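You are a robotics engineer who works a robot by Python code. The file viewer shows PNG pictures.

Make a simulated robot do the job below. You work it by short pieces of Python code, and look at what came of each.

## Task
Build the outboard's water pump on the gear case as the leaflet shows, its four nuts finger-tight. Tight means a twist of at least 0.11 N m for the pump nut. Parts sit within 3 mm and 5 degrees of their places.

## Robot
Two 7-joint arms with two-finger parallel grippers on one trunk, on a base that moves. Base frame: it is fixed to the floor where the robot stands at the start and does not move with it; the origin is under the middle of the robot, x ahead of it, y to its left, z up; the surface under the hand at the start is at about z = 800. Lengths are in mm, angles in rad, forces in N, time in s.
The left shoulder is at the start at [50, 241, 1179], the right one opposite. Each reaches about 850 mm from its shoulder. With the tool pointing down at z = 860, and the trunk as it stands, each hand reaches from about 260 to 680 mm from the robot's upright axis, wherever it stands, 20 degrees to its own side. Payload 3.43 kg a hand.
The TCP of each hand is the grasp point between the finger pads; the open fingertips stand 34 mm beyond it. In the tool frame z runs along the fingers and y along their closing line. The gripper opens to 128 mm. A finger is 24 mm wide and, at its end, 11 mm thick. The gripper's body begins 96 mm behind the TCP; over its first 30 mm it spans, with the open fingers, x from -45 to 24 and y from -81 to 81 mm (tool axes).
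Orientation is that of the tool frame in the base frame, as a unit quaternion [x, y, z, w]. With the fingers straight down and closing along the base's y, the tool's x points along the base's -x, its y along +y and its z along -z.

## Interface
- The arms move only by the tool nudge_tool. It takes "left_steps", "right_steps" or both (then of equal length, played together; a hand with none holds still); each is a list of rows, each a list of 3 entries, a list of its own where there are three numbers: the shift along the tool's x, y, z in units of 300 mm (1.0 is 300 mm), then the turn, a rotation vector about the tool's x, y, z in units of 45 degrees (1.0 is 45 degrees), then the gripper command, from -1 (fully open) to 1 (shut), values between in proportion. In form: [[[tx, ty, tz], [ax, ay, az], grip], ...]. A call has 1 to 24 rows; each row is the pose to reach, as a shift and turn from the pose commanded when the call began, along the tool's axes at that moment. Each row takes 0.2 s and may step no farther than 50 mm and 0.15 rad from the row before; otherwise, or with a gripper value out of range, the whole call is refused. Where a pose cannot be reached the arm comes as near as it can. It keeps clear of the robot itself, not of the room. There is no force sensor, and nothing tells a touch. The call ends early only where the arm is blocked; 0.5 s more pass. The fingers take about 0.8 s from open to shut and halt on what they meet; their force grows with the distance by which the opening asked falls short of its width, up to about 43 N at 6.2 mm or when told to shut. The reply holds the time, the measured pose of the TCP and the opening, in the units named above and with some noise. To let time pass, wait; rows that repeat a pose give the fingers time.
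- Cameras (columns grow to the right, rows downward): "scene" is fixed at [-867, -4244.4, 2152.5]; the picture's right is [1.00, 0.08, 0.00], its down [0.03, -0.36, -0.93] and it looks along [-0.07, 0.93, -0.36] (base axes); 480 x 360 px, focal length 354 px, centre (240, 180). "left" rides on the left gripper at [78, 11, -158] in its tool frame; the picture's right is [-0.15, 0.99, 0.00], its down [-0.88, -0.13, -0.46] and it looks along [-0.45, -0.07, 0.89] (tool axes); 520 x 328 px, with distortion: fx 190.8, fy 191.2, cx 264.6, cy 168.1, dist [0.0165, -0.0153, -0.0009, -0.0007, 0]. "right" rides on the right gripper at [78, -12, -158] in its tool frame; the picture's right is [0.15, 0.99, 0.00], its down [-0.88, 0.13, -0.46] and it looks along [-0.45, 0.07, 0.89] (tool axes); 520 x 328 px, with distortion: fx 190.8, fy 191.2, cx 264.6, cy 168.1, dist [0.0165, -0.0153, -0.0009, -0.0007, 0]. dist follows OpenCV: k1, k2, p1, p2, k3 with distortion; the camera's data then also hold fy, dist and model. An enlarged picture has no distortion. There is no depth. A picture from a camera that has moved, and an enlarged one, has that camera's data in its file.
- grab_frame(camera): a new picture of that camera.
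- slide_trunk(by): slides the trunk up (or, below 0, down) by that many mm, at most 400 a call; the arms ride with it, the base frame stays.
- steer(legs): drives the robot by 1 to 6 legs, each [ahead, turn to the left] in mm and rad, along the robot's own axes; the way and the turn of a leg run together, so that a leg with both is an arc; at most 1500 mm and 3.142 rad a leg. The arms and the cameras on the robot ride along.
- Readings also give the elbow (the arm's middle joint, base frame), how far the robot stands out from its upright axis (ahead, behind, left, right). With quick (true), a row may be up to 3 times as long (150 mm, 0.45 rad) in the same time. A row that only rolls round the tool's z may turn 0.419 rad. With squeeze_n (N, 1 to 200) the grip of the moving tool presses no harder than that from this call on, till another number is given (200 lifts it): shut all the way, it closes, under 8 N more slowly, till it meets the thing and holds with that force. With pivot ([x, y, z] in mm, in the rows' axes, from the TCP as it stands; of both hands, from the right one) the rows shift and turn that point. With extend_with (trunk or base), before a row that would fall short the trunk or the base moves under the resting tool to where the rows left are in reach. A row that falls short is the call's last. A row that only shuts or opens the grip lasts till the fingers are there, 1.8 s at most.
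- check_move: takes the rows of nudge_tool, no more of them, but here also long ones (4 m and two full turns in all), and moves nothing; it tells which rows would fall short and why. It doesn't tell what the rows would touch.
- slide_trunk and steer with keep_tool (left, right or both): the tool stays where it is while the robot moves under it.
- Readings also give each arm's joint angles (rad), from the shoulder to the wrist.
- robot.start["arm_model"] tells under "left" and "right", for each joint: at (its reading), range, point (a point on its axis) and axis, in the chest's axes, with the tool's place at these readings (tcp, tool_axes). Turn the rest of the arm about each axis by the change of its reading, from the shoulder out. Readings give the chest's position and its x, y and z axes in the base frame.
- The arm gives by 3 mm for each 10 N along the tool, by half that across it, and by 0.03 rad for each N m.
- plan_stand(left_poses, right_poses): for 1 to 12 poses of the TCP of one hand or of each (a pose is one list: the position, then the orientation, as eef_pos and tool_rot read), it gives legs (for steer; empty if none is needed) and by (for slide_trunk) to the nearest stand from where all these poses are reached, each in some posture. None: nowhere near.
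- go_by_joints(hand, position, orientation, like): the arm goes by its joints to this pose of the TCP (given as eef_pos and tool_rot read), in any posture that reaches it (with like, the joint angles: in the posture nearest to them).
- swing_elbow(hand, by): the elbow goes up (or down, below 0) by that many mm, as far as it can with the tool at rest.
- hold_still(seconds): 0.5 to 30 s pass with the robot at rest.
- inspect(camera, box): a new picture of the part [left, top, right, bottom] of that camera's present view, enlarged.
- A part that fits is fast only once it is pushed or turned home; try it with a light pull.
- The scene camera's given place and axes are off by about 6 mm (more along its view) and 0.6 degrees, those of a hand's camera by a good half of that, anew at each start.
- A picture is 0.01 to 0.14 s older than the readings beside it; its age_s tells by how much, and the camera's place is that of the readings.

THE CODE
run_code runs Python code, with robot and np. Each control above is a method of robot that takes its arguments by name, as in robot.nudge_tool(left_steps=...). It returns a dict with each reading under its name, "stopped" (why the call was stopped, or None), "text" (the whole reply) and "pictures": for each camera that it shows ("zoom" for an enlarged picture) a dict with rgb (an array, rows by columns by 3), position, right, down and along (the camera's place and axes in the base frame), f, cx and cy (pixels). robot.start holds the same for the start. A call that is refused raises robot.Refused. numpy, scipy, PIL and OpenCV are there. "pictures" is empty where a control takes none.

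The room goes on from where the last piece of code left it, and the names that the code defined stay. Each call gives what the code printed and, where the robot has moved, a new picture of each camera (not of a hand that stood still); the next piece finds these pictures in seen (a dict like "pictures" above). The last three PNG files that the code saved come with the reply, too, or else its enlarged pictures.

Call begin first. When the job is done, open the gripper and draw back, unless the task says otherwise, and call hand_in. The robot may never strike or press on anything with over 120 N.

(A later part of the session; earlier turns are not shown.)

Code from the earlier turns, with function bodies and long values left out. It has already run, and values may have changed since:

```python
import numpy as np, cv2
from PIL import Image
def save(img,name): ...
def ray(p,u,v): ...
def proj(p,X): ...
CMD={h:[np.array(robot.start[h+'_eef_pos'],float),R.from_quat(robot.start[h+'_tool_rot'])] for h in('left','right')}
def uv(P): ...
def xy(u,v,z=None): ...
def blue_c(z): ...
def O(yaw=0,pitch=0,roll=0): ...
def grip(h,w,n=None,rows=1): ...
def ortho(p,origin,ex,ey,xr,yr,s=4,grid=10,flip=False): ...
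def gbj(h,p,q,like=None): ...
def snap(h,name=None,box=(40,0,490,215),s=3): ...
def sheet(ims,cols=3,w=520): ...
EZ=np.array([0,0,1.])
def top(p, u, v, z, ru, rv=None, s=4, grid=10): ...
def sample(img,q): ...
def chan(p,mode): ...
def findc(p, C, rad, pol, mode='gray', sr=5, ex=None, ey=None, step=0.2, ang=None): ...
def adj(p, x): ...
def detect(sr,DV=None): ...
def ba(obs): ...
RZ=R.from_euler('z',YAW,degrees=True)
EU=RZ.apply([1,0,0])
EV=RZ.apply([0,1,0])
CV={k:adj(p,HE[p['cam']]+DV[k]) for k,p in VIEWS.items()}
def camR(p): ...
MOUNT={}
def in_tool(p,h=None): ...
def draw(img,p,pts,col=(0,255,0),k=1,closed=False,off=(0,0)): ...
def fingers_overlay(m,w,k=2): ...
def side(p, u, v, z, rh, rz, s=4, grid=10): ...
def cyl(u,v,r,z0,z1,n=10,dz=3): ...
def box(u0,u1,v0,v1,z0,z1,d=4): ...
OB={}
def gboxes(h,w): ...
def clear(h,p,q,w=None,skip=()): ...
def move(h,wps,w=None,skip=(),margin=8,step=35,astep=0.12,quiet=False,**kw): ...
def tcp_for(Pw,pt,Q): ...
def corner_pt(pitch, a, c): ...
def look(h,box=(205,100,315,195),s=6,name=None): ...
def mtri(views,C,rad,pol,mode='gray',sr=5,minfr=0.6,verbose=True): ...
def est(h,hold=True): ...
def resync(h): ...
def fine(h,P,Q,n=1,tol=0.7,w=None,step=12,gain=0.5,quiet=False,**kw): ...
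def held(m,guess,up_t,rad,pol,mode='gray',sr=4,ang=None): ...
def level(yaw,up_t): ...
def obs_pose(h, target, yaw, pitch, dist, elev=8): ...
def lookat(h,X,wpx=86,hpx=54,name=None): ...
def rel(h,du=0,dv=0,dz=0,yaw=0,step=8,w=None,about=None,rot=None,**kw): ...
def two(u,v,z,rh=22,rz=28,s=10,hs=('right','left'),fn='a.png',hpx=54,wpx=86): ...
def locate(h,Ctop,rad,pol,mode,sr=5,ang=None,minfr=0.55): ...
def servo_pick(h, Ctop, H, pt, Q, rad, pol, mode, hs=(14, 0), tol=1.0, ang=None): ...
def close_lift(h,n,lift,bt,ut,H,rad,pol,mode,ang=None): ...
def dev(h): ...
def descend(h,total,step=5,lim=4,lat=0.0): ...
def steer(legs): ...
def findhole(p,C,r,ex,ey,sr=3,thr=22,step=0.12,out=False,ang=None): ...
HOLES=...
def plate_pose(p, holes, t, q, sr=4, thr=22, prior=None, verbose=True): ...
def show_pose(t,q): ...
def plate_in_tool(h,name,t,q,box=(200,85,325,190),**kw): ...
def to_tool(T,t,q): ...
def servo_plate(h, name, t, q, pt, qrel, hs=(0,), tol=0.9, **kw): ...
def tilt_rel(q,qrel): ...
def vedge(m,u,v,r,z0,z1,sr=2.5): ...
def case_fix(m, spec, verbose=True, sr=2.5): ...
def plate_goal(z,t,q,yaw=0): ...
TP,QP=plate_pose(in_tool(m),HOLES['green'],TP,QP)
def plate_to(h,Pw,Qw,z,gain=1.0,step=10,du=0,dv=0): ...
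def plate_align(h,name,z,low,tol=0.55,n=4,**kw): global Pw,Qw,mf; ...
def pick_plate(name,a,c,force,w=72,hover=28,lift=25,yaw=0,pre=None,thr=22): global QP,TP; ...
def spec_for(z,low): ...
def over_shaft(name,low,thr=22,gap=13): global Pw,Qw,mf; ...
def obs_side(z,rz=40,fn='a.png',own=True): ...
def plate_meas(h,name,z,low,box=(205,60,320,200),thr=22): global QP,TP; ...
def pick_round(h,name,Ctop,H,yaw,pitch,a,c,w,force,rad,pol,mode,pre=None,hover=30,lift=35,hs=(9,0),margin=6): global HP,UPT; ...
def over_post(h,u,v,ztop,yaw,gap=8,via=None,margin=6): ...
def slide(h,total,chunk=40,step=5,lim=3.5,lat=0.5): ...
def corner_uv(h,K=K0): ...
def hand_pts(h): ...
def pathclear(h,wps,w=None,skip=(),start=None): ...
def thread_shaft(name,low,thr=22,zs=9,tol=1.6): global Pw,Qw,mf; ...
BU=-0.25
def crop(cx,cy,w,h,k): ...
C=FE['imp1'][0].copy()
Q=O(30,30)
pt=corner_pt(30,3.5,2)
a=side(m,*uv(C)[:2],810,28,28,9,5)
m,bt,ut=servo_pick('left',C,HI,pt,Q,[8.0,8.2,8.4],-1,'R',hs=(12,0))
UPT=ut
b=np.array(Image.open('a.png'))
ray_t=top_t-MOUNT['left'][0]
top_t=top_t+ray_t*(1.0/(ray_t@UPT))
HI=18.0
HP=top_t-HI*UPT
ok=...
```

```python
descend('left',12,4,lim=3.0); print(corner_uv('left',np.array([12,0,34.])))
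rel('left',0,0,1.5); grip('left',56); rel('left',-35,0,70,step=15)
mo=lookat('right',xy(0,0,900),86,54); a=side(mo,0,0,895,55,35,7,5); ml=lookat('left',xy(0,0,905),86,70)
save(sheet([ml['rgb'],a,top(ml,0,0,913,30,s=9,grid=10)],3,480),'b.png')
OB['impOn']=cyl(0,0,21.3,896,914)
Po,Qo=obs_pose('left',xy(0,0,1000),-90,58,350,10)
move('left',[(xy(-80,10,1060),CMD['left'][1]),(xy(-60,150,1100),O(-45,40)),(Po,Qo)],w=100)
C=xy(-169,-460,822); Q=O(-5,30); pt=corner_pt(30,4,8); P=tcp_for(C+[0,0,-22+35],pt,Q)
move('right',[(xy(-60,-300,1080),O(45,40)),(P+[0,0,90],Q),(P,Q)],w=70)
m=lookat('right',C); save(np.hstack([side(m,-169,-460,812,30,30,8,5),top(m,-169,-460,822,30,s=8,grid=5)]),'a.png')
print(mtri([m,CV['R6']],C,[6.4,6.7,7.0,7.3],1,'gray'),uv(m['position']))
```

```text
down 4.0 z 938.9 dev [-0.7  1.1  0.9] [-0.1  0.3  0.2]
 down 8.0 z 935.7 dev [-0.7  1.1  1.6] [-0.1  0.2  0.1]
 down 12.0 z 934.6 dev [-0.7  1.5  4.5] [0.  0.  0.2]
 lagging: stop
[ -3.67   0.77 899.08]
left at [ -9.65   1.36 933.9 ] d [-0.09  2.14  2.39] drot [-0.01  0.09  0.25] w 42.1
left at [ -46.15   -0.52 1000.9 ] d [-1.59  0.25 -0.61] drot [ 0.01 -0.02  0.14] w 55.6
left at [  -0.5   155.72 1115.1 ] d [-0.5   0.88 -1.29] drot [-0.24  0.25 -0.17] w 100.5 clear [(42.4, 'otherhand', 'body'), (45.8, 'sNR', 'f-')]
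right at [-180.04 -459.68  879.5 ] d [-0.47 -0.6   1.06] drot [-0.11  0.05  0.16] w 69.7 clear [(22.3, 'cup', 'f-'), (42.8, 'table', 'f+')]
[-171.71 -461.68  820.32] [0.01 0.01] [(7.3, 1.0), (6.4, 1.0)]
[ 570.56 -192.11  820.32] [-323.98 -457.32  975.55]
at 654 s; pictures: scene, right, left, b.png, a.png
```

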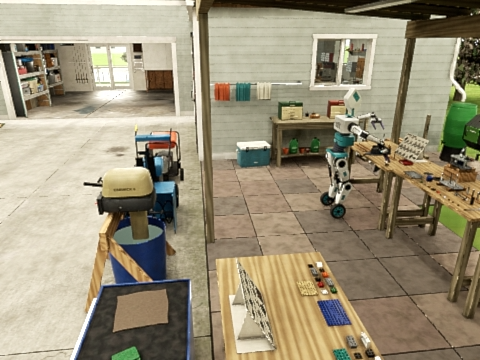

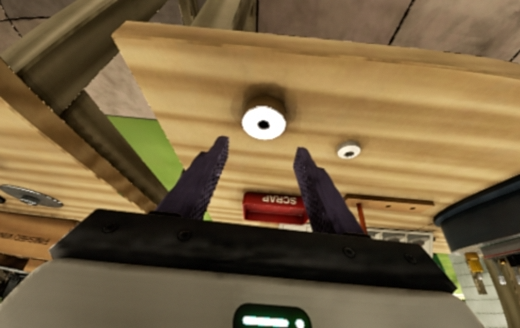

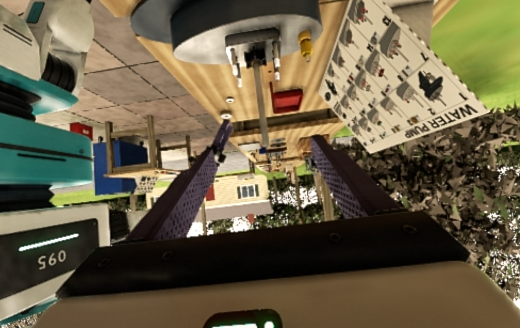

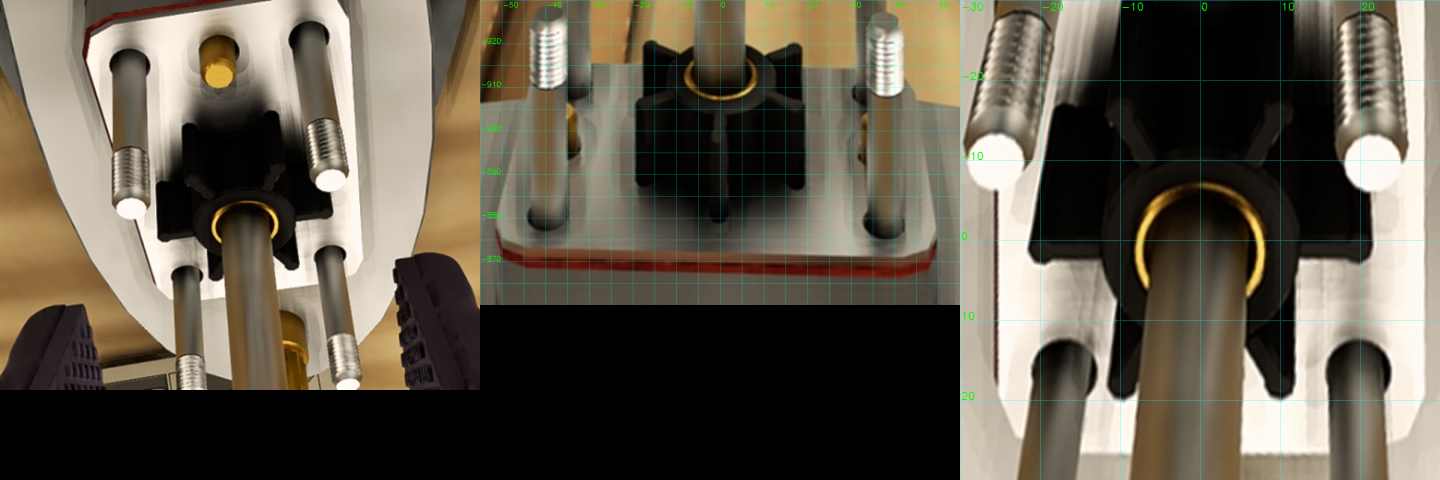

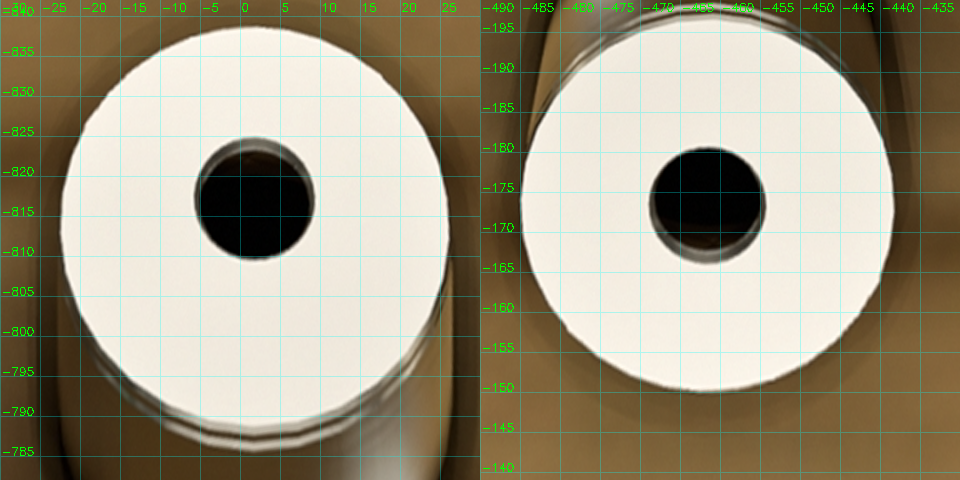

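```python
C=xy(-172,-461.7,820.8); HC=20.6
m,bt,ut=servo_pick('right',C,HC,pt,Q,[23.0,23.2,23.4],-1,'G',hs=(10,0))
HP=close_lift('right',25,30,bt,ut,HC,[23.0,23.2,23.4],-1,'G'); UPT=ut; del OB['cup']
over_post('right',0,0,1064.6,0,via=[(xy(-140,-420,1020),CMD['right'][1]),(xy(-30,-160,1140),level(0,UPT))])
ms=two(0,0,1078,rh=30,rz=27,s=8,hs=('right','left'))
```

```text
part [-172.77 -461.68  820.8 ] r 23.4 fr 1.00 to go [ -3.46  -1.07 -36.87]
 part [-172.51 -460.11  820.8 ] r 23.4 fr 1.00 to go [-2.16 -0.69 -9.94]
 part [-172.   -461.43  820.8 ] r 23.4 fr 1.00 to go [1.61 0.5  0.49]
 part [-174.16 -462.65  820.8 ] r 23.2 fr 1.00 to go [-1.63  0.57  0.26]
 part [-171.75 -462.16  820.8 ] r 23.4 fr 1.00 to go [1.54 0.26 0.39]
right at [-185.2  -460.98  872.1 ] d [ 0.01 -1.19 -0.28] drot [ 0.   -0.31 -0.14] w 46.2
w 46.2 46.2 before [ 0.68  0.37 25.54] held [(array([ 0.57,  0.56, 25.6 ]), 23.4, 1.0), (array([ 0.57,  0.55, 25.6 ]), 23.4, 1.0)]
right at [ -15.72   -0.87 1144.1 ] d [-3.34 -0.35  3.48] drot [0.04 0.02 0.06] w 46.2 clear [(40.2, 'shaft', 'f+'), (50.2, 'table', 'f+')]
fine right err [-0.92  0.59 -0.94] [0.02 0.05 0.03]
right right=(0.06,-1.00) tan elev 0.83 dist 204
left right=(-1.00,0.04) tan elev 0.16 dist 331
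at 671 s; pictures: scene, right, a.png
```

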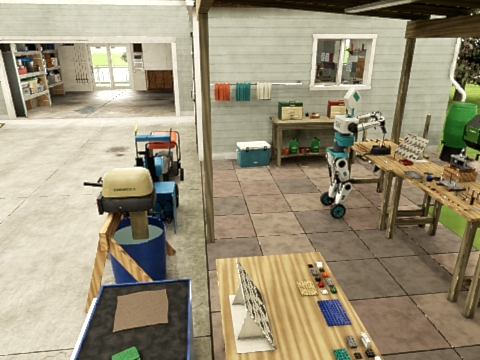

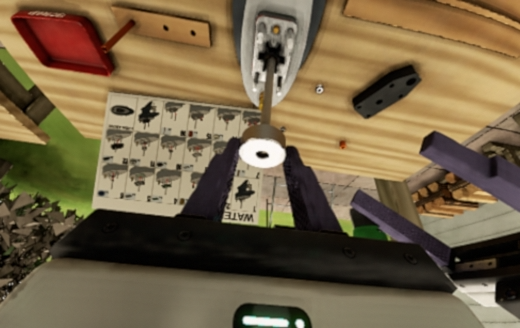

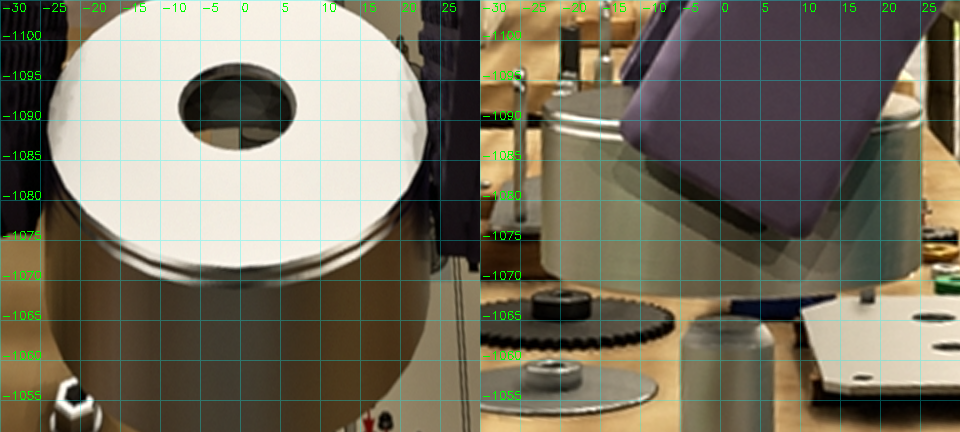

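```python
rel('right',0.5,-0.3,-20,step=4)
ok=descend('right',14,7,lim=3.5)
print(clear('right',CMD['right'][0]-[0,0,142],CMD['right'][1],58,skip=('impOn',)))
if ok: ok=slide('right',118,lim=4)
ms=two(0,0,916,rh=36,rz=30,s=7,hs=('right','left'),hpx=80)
```

```text
right at [ -11.75   -0.96 1095.1 ] d [ 0.4  -0.31 -0.24] drot [-0.04  0.02 -0.08] w 46.2
 down 7.0 z 1089.3 dev [-0.3  0.3  0.9] [ 0.  -0.   0.1]
 down 14.0 z 1082.1 dev [-0.4  0.1  0.8] [0.1 0.  0. ]
[(7.9, 'sNL', 'f+root'), (8.1, 'stack', 'f+'), (8.9, 'sNR', 'f-root'), (16.0, 'shaft', 'side')]
 down 40.0 z 1042.4 dev [0.6 0.8 1.1] [0.1 0.1 0. ]
 down 80.0 z 1001.7 dev [0.7 0.6 0.3] [ 0.1  0.1 -0. ]
 down 118.0 z 964.4 dev [ 1. -0.  1.] [-0.1  0.1 -0. ]
right right=(0.07,-1.00) tan elev 0.93 dist 210
left right=(-1.00,0.04) tan elev 0.66 dist 391
at 684 s; pictures: scene, right, a.png
```

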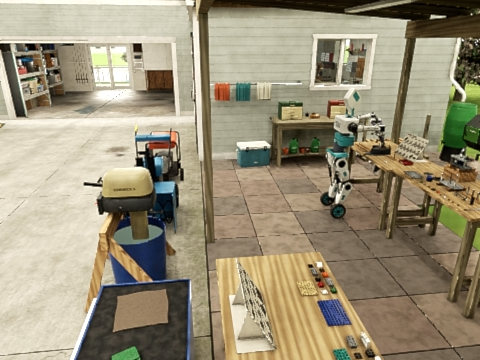

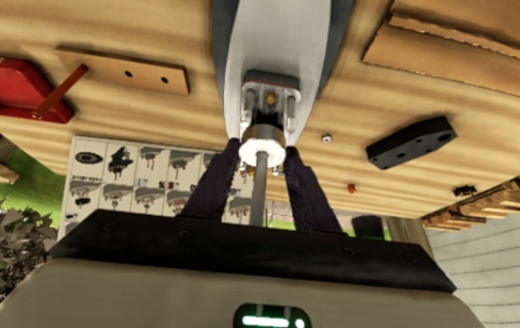

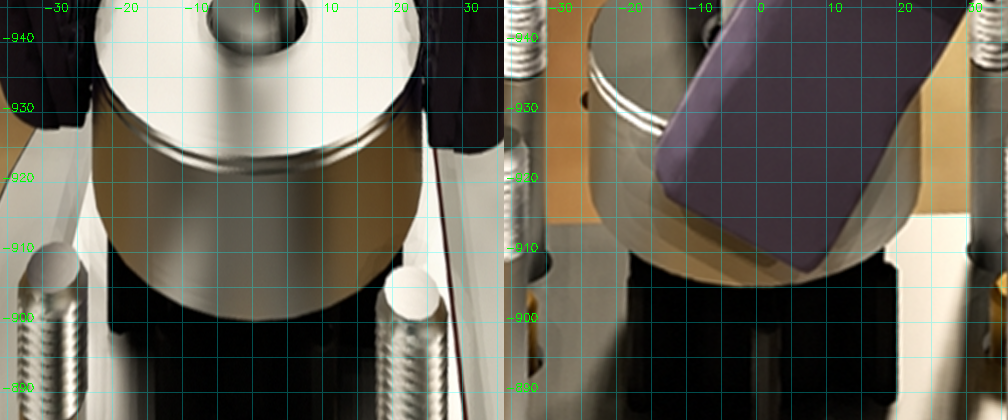

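```python
rel('right',-0.9,0.4,-4,step=2)
ok=descend('right',24,4,lim=3.2); print(corner_uv('right'))
ms=two(0,0,905,rh=36,rz=30,s=7,hs=('right','left'),hpx=80)
```

```text
right at [-13.09  -0.49 960.1 ] d [-0.03 -0.24  0.76] drot [-0.02 -0.1  -0.2 ] w 46.2
 down 4.0 z 955.0 dev [ 0.8 -0.4 -0.3] [-0.   0.1 -0. ]
 down 8.0 z 951.2 dev [ 0.9  0.1 -0.1] [-0.  0. -0.]
 down 12.0 z 946.8 dev [ 0.9 -0.7 -0.6] [-0.  -0.  -0.1]
 down 16.0 z 944.4 dev [1.3 0.1 1.1] [-0.  0. -0.]
 down 20.0 z 939.2 dev [ 1.3 -0.4 -0.2] [-0.  -0.1 -0.1]
 down 24.0 z 938.0 dev [ 1.3 -0.5  2.7] [ 0.1 -0.2 -0.1]
[ -4.84  -0.11 902.6 ]
right right=(0.07,-1.00) tan elev 0.80 dist 201
left right=(-1.00,0.03) tan elev 0.69 dist 397
at 694 s; pictures: scene, right, a.png
```

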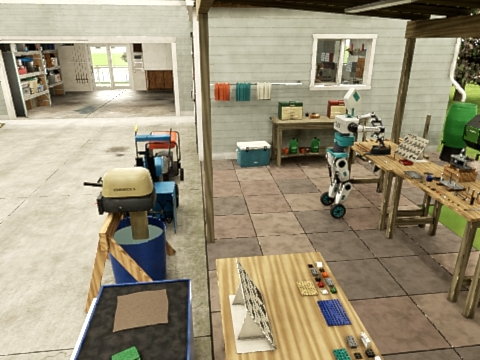

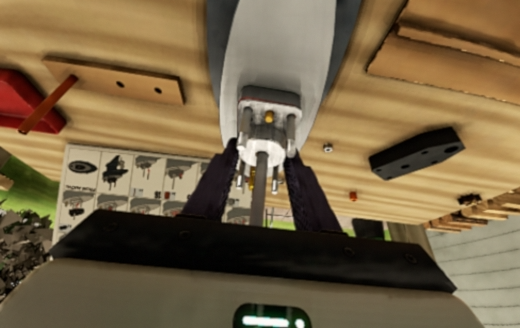

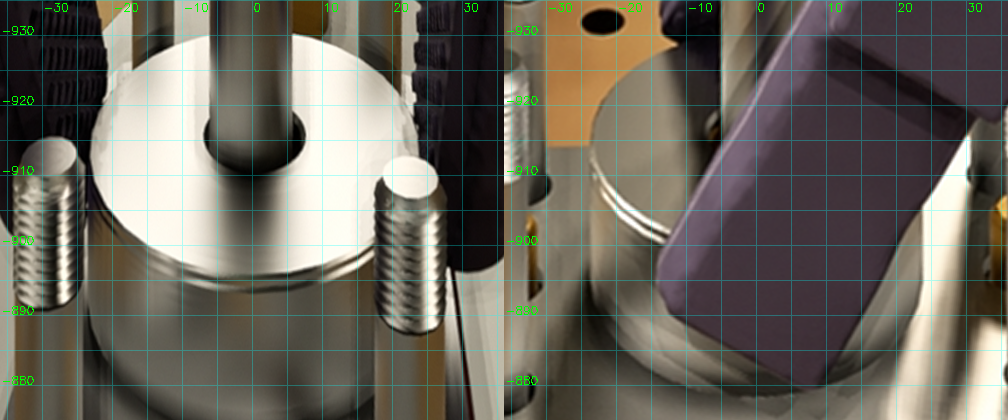

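```python
rel('right',0,0,2); grip('right',60); rel('right',-35,0,70,step=15)
mo=lookat('left',xy(0,0,900),86,54); a=side(mo,0,0,895,55,35,7,5); mr=lookat('right',xy(0,0,905),86,70)
save(sheet([mr['rgb'],a],2,520),'b.png')
OB['cupOn']=cyl(0,0,24,896,917,20)
Po,Qo=obs_pose('right',xy(0,0,1000),90,58,340,10)
move('right',[(xy(-80,-10,1060),CMD['right'][1]),(xy(-60,-150,1100),O(45,40)),(Po,Qo)],w=128)
pick_plate('hous',6,-20,43,w=76,hover=35,lift=25,yaw=-28.9,pre=[(xy(20,250,1060),O(-45,35))],thr=20)
```

```text
right at [-12.09  -0.59 938.6 ] d [ 0.97 -0.34  1.26] drot [ 0.15 -0.26 -0.02] w 46.2
right at [ -47.96   -0.87 1009.  ] d [ 0.1  -0.62  1.66] drot [ 0.15 -0.26 -0.02] w 60.4
right at [  -0.03 -145.98 1110.7 ] d [-0.03 -2.06 -0.97] drot [0.09 0.01 0.06] w 127.9 clear [(49.0, 'otherhand', 'f+root'), (57.9, 'sNL', 'f+')]
left at [ 80.73 268.54 878.8 ] d [-0.12  3.82 -2.65] drot [-0.19 -0.09 -0.23] w 76.4 clear [(17.1, 'hous', 'f+'), (45.8, 'table', 'f+')]
  holes 6 rms px 0.19
[ 91.57 259.32 831.28] rot [ -0.21   0.03 -28.97]
 to go [ -0.94  -2.45 -33.19] [-0.06  0.06  0.12]
  holes 6 rms px 0.23
 to go [  0.99   0.29 -24.94] [-0.05  0.06  0.11]
  holes 6 rms px 0.12
 to go [-0.41  2.64  0.48] [ 0.13 -0.02 -0.16]
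  holes 6 rms px 0.11
 to go [ 0.25 -0.61  0.46] [ 0.11 -0.03 -0.2 ]
w 57.7
  holes 6 rms px 0.13
[-3.84  0.02 19.56] [ 0.07 -0.01 -0.06]
left at [ 81.27 265.67 871.3 ] d [ 0.76  0.49 -1.52] drot [-0.11  0.03  0.07] w 57.7
  holes 6 rms px 0.14
[-3.84  0.03 19.54] [ 0.07  0.   -0.07]
at 713 s; pictures: scene, right, left, b.png, a.png
```

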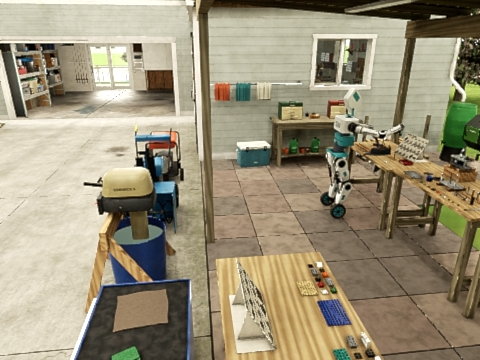

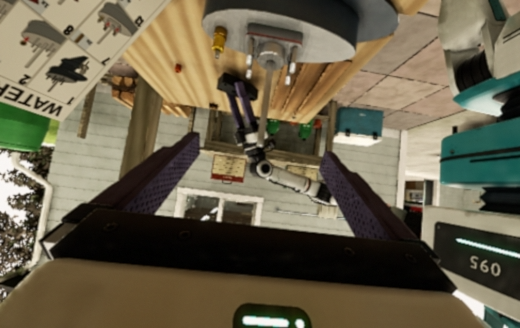

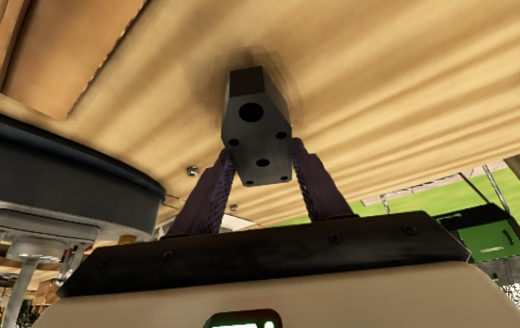

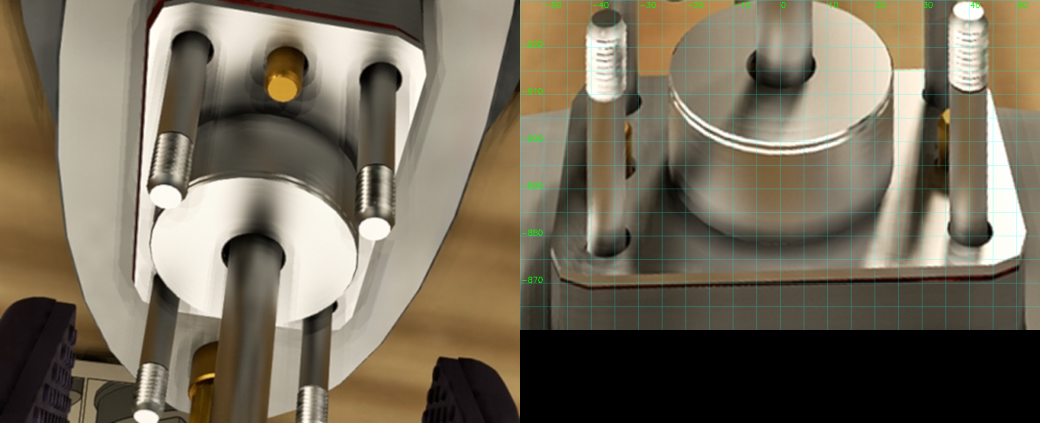

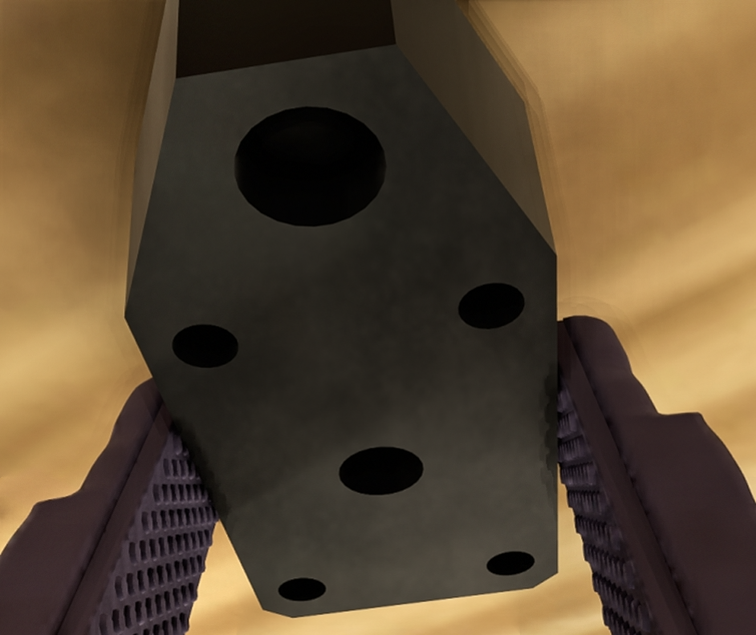

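```python
THK=30.7
def spec_for(z,low):
    zb=z-THK; s={}
    if z<1030: s['shaft']=(z+14,z+40)
    if zb>1000: s['sFR']=s['sFL']=(915,923); s['shaft']=(925,min(960,zb-95)); s['sNR']=s['sNL']=(902,922)
    return s
z=1064.6+10+THK; Pa,Qa=plate_goal(z,TP,QP)
move('left',[(xy(70,260,1020),CMD['left'][1]),(xy(-20,150,uv(Pa)[2]+30),Qa),(Pa+[0,0,12],Qa)],step=30)
fine('left',Pa,Qa,n=1)
mf,Pw,Qw=plate_meas('left','hous',z,897,box=(205,40,320,200),thr=20)
z=1064.6+15; plate_to('left',Pw,Qw,z,du=BU,gain=0.8,step=6); mf,Pw,Qw=plate_meas('left','hous',z,897,box=(205,40,320,200),thr=20)
mo=lookat('right',xy(-10,0,1055),100,54); save(sheet([mf['rgb'],side(mo,0,0,1060,85,35,6,5)],2,620)[:500],'a.png')
```

```text
left at [ -11.81    1.8  1132.5 ] d [1.29 1.82 0.2 ] drot [-0.01 -0.04 -0.14] w 57.7 clear [(31.9, 'shaft', 'f-'), (51.9, 'table', 'f+')]
fine left err [-0.41  2.12 -0.46] [ 0.02 -0.06 -0.19]
 plate [  13.09    0.41 1105.1 ] rot [ 0.01  0.01 -0.45] lag -0.2 fix [13.48 -1.21] 
 plate [  -9.66    1.87 1079.6 ] rot [ 0.02 -0.1   0.4 ] lag -0.2 fix [0.37 0.74]
at 721 s; pictures: scene, left, a.png
```

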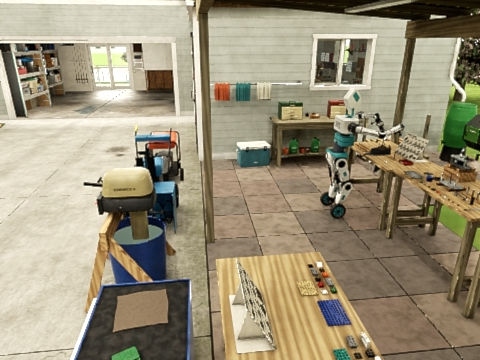

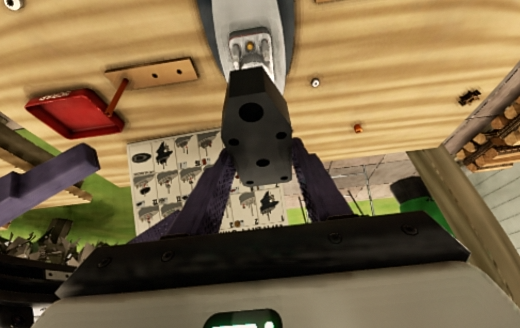

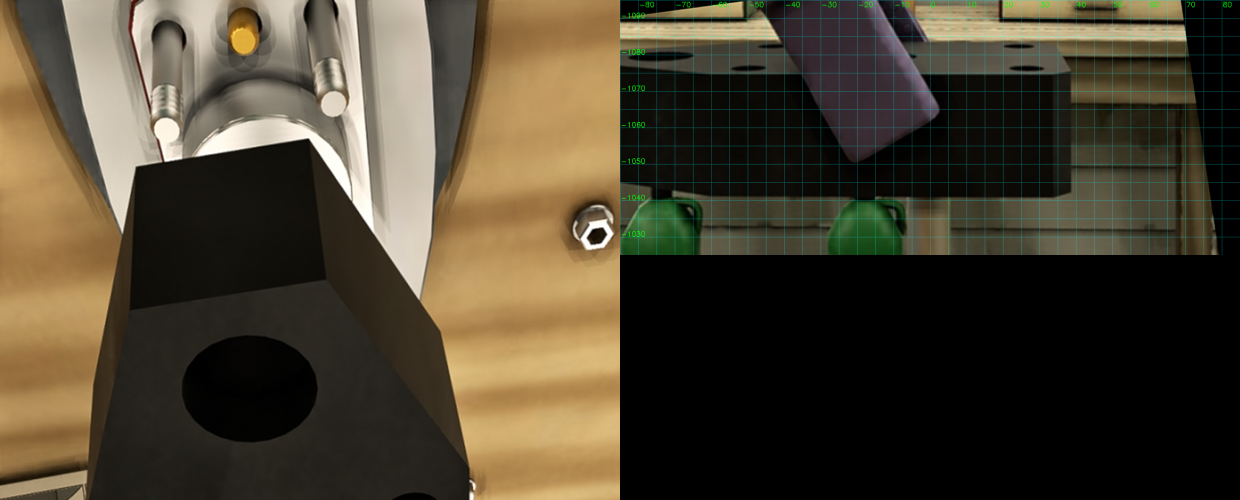

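```python
_case_fix=case_fix
def case_fix(m,spec,verbose=True,sr=2.5):
    o=_case_fix(m,spec,verbose,sr)
    if np.linalg.norm(o['position']-m['position'])>3: print('  fix rejected'); return m
    return o
def spec_for(z,low):
    zb=z-THK; s={}
    if z<1030: s['shaft']=(z+14,z+40)
    if zb>1040: s['sNR']=s['sNL']=(902,922)
    return s
def obs_plate(zc,posts,name='hous',show=True,thr=14):
    # observer: u of the held plate from its holes, against the posts' edges
    mo=lookat('right',xy(-5,0,zc),110,62); mo2=case_fix(mo,posts,verbose=True); us=[]
    for (a,b,r) in HOLES[name]:
        f=findhole(mo2,Pw+Qw.apply([a,b,0]),r,EU,EV,4,thr)
        if f and f[2]>0.7:
            px=proj(mo2,f[0]); o,d=ray(mo2,*px); o=uv(o); d=RZ.inv().apply(d); X=o+d*((uv(Pw)[1]+b)-o[1])/d[1]; us.append((a,b,round(X[0]-a,2),round(X[2],1)))
    print('  observer holes (a,b,du,z):',us.__repr__().replace('np.float64',''))
    if show: save(side(mo2,0,0,zc,85,38,6,5),'a.png')
    return mo2,us
rel('left',10.2,-1.3,0,step=4)
mf,Pw,Qw=plate_meas('left','hous',1080,897,box=(205,40,320,200),thr=20)
mo,us=obs_plate(1058,{'shaft':(1020,1038)})
```

```text
left at [ -15.01    0.1  1093.  ] d [-1.23  0.78 -1.58] drot [-0.04 -0.14  0.08] w 57.7
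 plate [  -0.02    0.69 1079.84] rot [ 0.03 -0.08  0.39] lag 0.2 fix [0.18 0.67] 
  fix [0.31 0.01 0.  ] -0.03 deg [('shaft', (-0.5), (6.0), 8.3, (-0.0))]
  observer holes (a,b,du,z): []
at 723 s; pictures: scene, left, a.png
```

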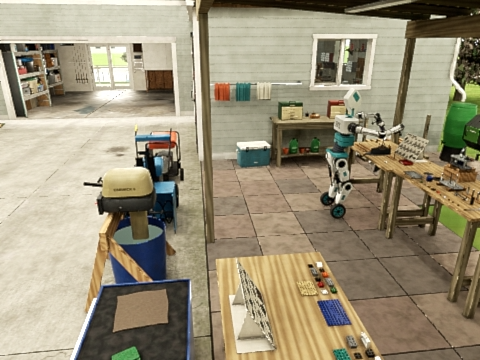

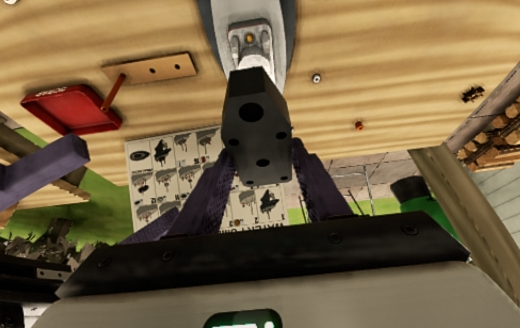

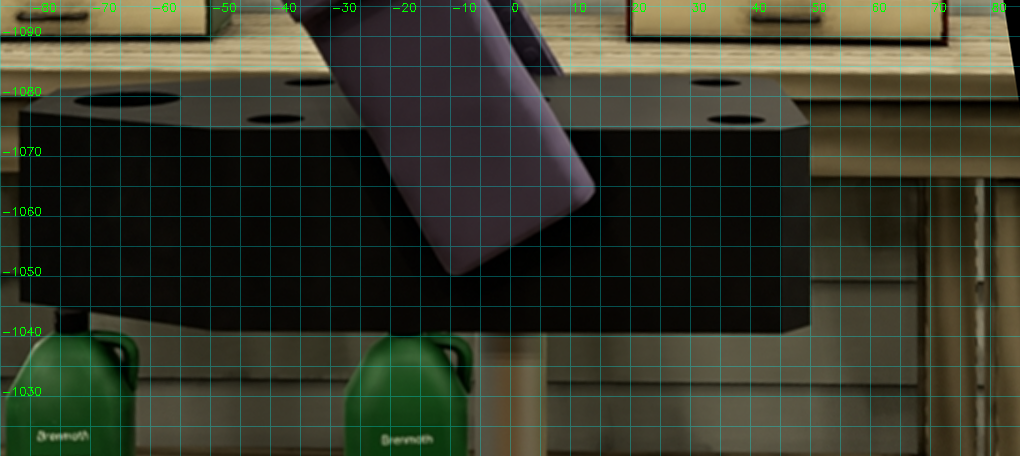

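```python
rel('left',0,-0.6,-2,yaw=-0.3,about=TP,step=3)
ok=descend('left',20,5,lim=3.2)
if ok: ok=slide('left',79,lim=4)
mf,Pw,Qw=plate_meas('left','hous',978,897,box=(205,80,320,215),thr=20)
mo,us=obs_plate(952,{'sNR':(905,918),'sFR':(905,918)})
```

```text
left at [ -14.07   -0.8  1090.9 ] d [-0.29  0.4  -1.68] drot [-0.04 -0.14  0.38] w 57.7
 down 5.0 z 1086.9 dev [ 0.2  1.4 -0.7] [ 0.  -0.1  0.4]
 down 10.0 z 1083.1 dev [0.2 0.5 0.5] [ 0.  -0.1  0.4]
 down 15.0 z 1079.5 dev [0.1 0.1 1.9] [-0.  -0.1  0.3]
 down 20.0 z 1072.6 dev [1.  1.5 0. ] [-0.  -0.1  0.4]
 down 40.0 z 1033.0 dev [0.1 0.2 0.4] [ 0.1 -0.1 -0. ]
 down 79.0 z 994.0 dev [1.1 0.6 0.4] [ 0.1 -0.1  0. ]
 plate [ -0.05  -1.   979.09] rot [ 0.11 -0.07  0.07] lag 0.5 fix [-0.03 -0.4 ] 
  fix [0.19 0.03 0.  ] -0.02 deg [('sNR', (-0.3), (3.9), 8.1, (-0.0))]
  observer holes (a,b,du,z): [(-36, -20, (0.48), (979.5)), (36, -20, (0.45), (979.5)), (36, 20, (0.44), (979.7)), (-64, 0, (0.51), (979.4))]
at 735 s; pictures: scene, left, a.png
```

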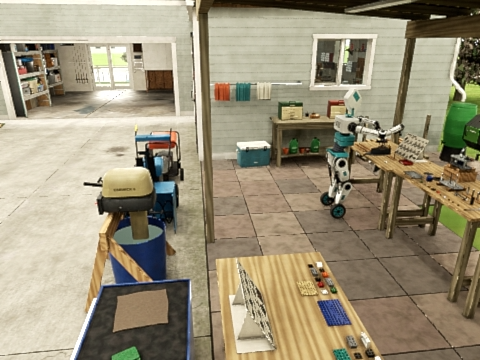

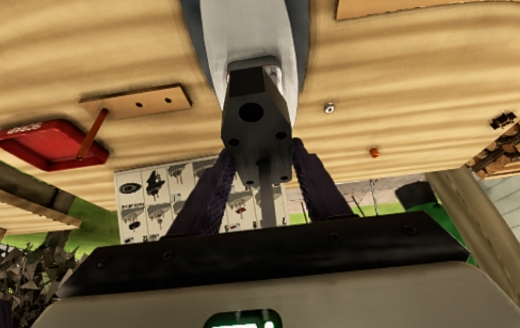

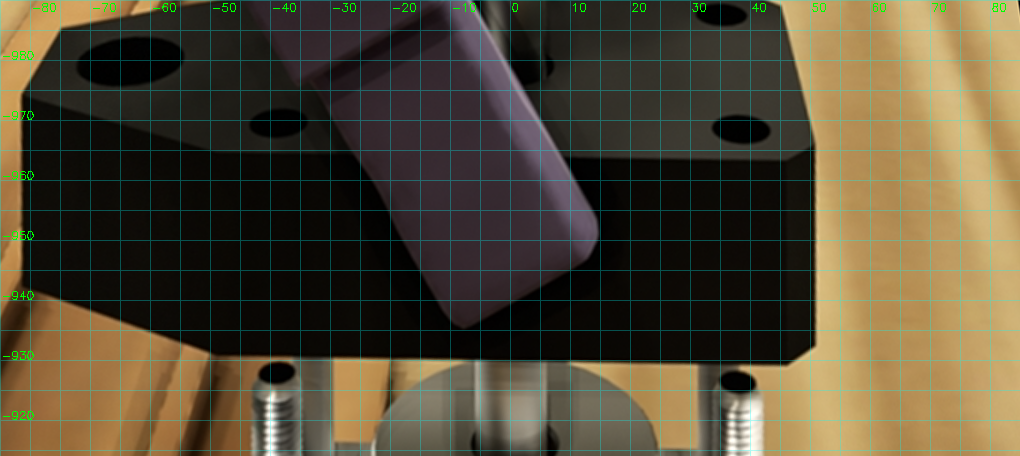

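```python
rel('left',-0.4,0.7,-5,step=3)
ok=descend('left',51,4.25,lim=3.2)
mf=look('left',(205,80,320,215)); mo=lookat('right',xy(-10,0,905),110,62); save(sheet([mf['rgb'],side(mo,0,0,905,85,45,6,5)],2,620)[:620],'a.png')
```

```text
left at [-13.89  -1.45 989.2 ] d [ 0.28 -0.94  0.62] drot [ 0.11 -0.13 -0.18] w 57.7
 down 4.2 z 984.0 dev [ 0.9  0.1 -0.3] [ 0.1 -0.2 -0. ]
 down 8.5 z 980.2 dev [ 0.8 -0.5  0.1] [ 0.1 -0.1 -0.1]
 down 12.8 z 975.9 dev [ 1.5 -0.1  0.1] [ 0.1 -0.1 -0.1]
 down 17.0 z 971.4 dev [ 0.7 -0.4 -0.2] [ 0.  -0.1 -0.1]
 down 21.2 z 967.0 dev [ 1.1  0.3 -0.4] [ 0.1 -0.1 -0. ]
 down 25.5 z 962.8 dev [ 0.  -0.9 -0.2] [ 0.1 -0.1 -0.1]
 down 29.8 z 959.5 dev [0.2 0.  0.7] [ 0.1 -0.1 -0.1]
 down 34.0 z 954.7 dev [0.2 0.3 0.1] [ 0.1 -0.2 -0.1]
 down 38.2 z 951.1 dev [ 0.1 -0.3  0.8] [ 0.1 -0.1 -0.1]
 down 42.5 z 946.4 dev [ 0.2 -0.7  0.4] [ 0.1 -0.1 -0. ]
 down 46.8 z 942.5 dev [-0.4 -1.2  0.7] [ 0.2 -0.2 -0. ]
 down 51.0 z 941.9 dev [-0.3 -0.8  4.3] [-0.  -0.1 -0.1]
 lagging: stop
at 752 s; pictures: scene, left, a.png
```

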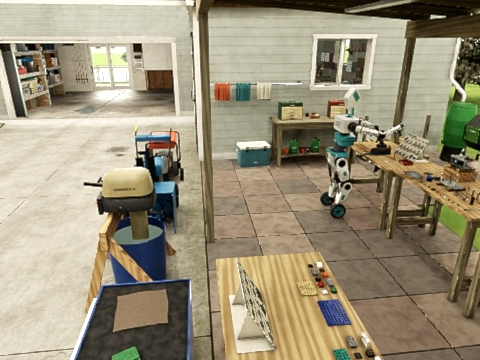

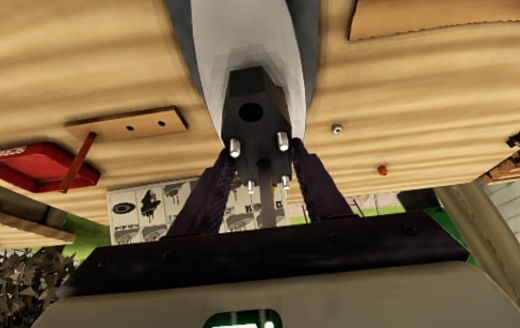

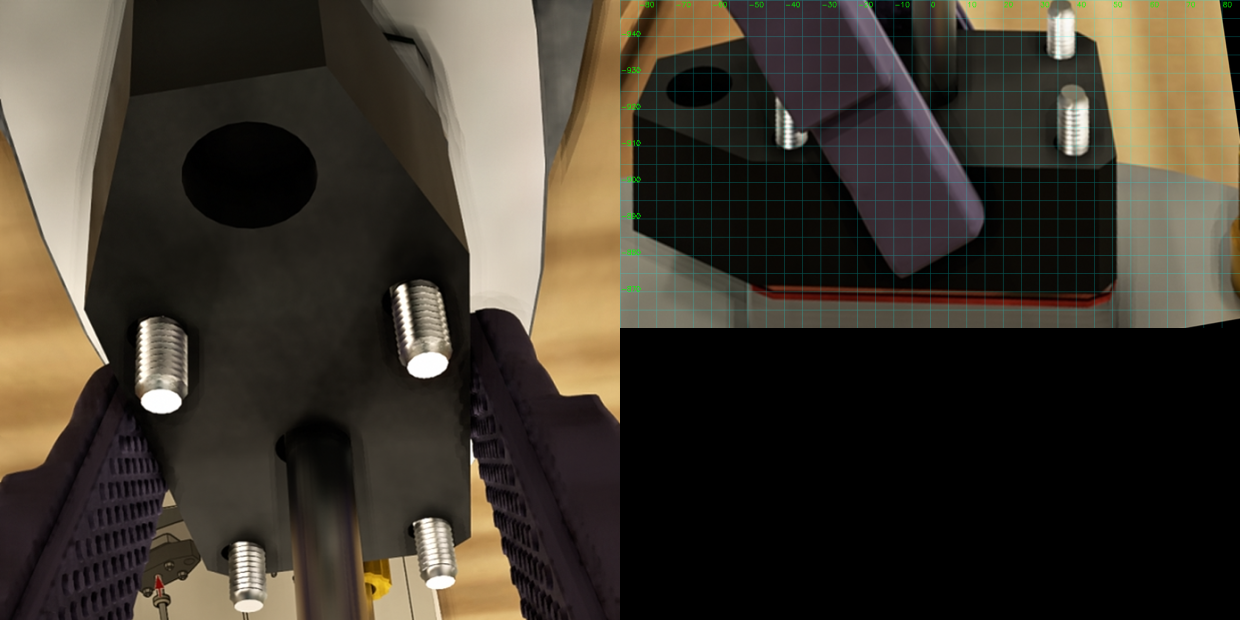

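```python
rel('left',0,0,3.5); grip('left',76); rel('left',-35,0,70,step=15)
OB['housOn']=np.vstack([box(-47,47,-29,29,896,927,3),box(-78,-47,-20,20,896,927,3)])
for k in('impOn','cupOn','dN','dF'): OB.pop(k,None)
move('left',[(xy(-80,10,1060),CMD['left'][1]),(xy(-40,200,1080),O(-20,25))])
Po,Qo=obs_pose('right',xy(0,0,897),90,66,300,8); print(uv(Po),clear('right',Po,Qo))
move('right',[(Po,Qo)])
mo=lookat('right',xy(-10,0,905),120,62)
save(ortho(mo,xy(0,-29,0),EU,-EZ,(-85,60),(-950,-865),9,5),'a.png')
```

```text
left at [-14.5   -1.43 941.2 ] d [-0.33 -0.92  0.12] drot [-0.03 -0.11 -0.1 ] w 57.7
left at [ -47.92   -1.18 1012.  ] d [ 1.26 -0.68  0.92] drot [ 0.05 -0.12  0.04] w 75.6
left at [ -41.12  199.47 1080.8 ] d [-1.12 -0.53  0.8 ] drot [-0.19  0.16  0.03] w 75.6 clear [(40.7, 'shaft', 'f-'), (46.3, 'otherhand', 'body')]
[   0.   -116.54  987.99] [(52.7, 'tube', 'cam'), (73.2, 'housOn', 'f+'), (75.2, 'sFR', 'f-'), (75.2, 'sNR', 'f+')]
right at [  -1.96 -119.27  986.9 ] d [-1.96 -2.73 -1.09] drot [ 0.08 -0.12  0.19] w 127.9 clear [(52.7, 'tube', 'cam'), (73.2, 'housOn', 'f+')]
at 759 s; pictures: scene, right, left, a.png
```

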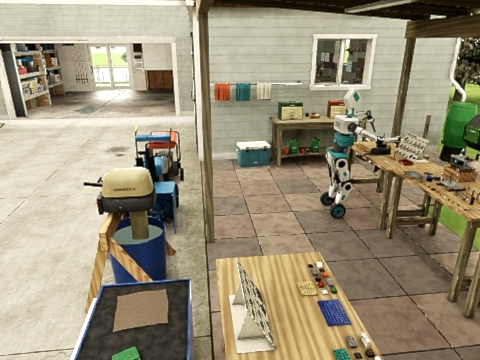

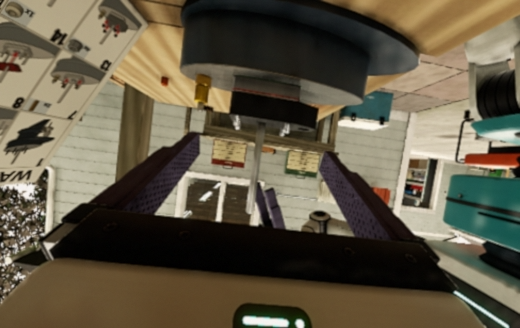

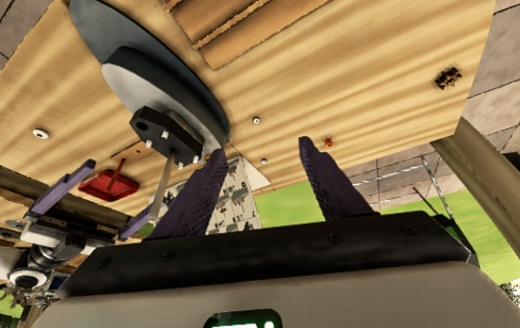

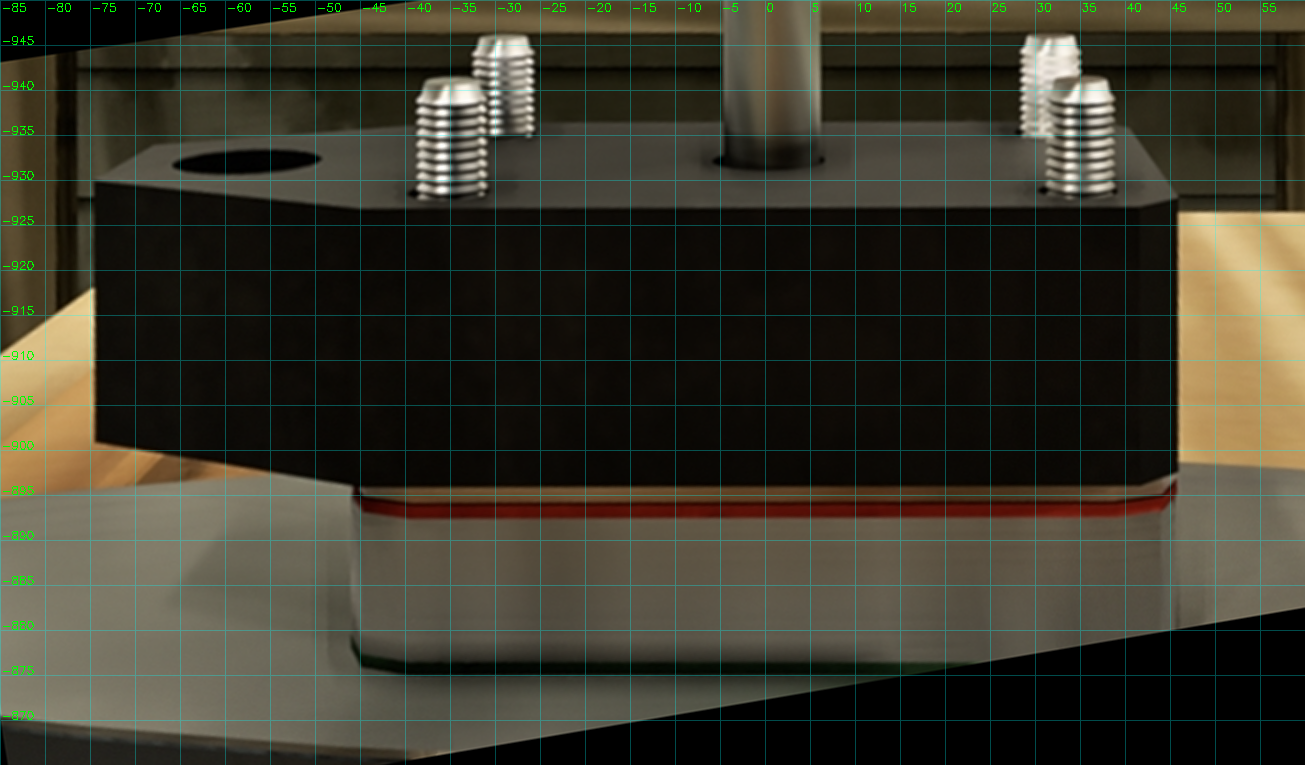

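```python
move('right',[(xy(-70,-170,1060),O(70,50))])
steer([[115,0]])
Po,Qo=obs_pose('right',xy(0,0,935),80,64,330,6); print(uv(Po)); move('right',[(Po,Qo)],w=100)
C=xy(101,124,812); Q=O(-20,0); P=tcp_for(C+[0,0,25],[0,0,34],Q)
move('left',[(P+[0,0,120],Q),(P,Q)],w=30)
m=lookat('left',C); save(np.hstack([side(m,101,124,806,16,20,14,2)[:560],top(m,101,124,812,20,16,s=14,grid=2)[:560]]),'a.png'); print(uv(m['position']))
```

```text
right at [ -68.15 -170.44 1061.4 ] d [ 1.85 -0.44  1.4 ] drot [-0.15 -0.16 -0.05] w 127.9 clear [(70.6, 'tube', 'cam'), (83.6, 'housOn', 'f+')]
stop None base uv [-452.49   -3.25] head -0.5151516366499216
[ -23.98 -135.98 1050.16]
right at [ -23.46 -136.23 1054.2 ] d [ 0.52 -0.26  4.04] drot [ 0.08  0.12 -0.14] w 99.9 clear [(103.7, 'shaft', 'f+'), (119.6, 'sNR', 'f+')]
left at [101.38 125.28 872.3 ] d [0.38 1.28 1.3 ] drot [-0.03 -0.11  0.05] w 29.9 clear [(24.7, 'nutA', 'f+'), (36.8, 'table', 'f+')]
[  32.26  164.58 1024.79]
at 767 s; pictures: scene, right, left, a.png
```

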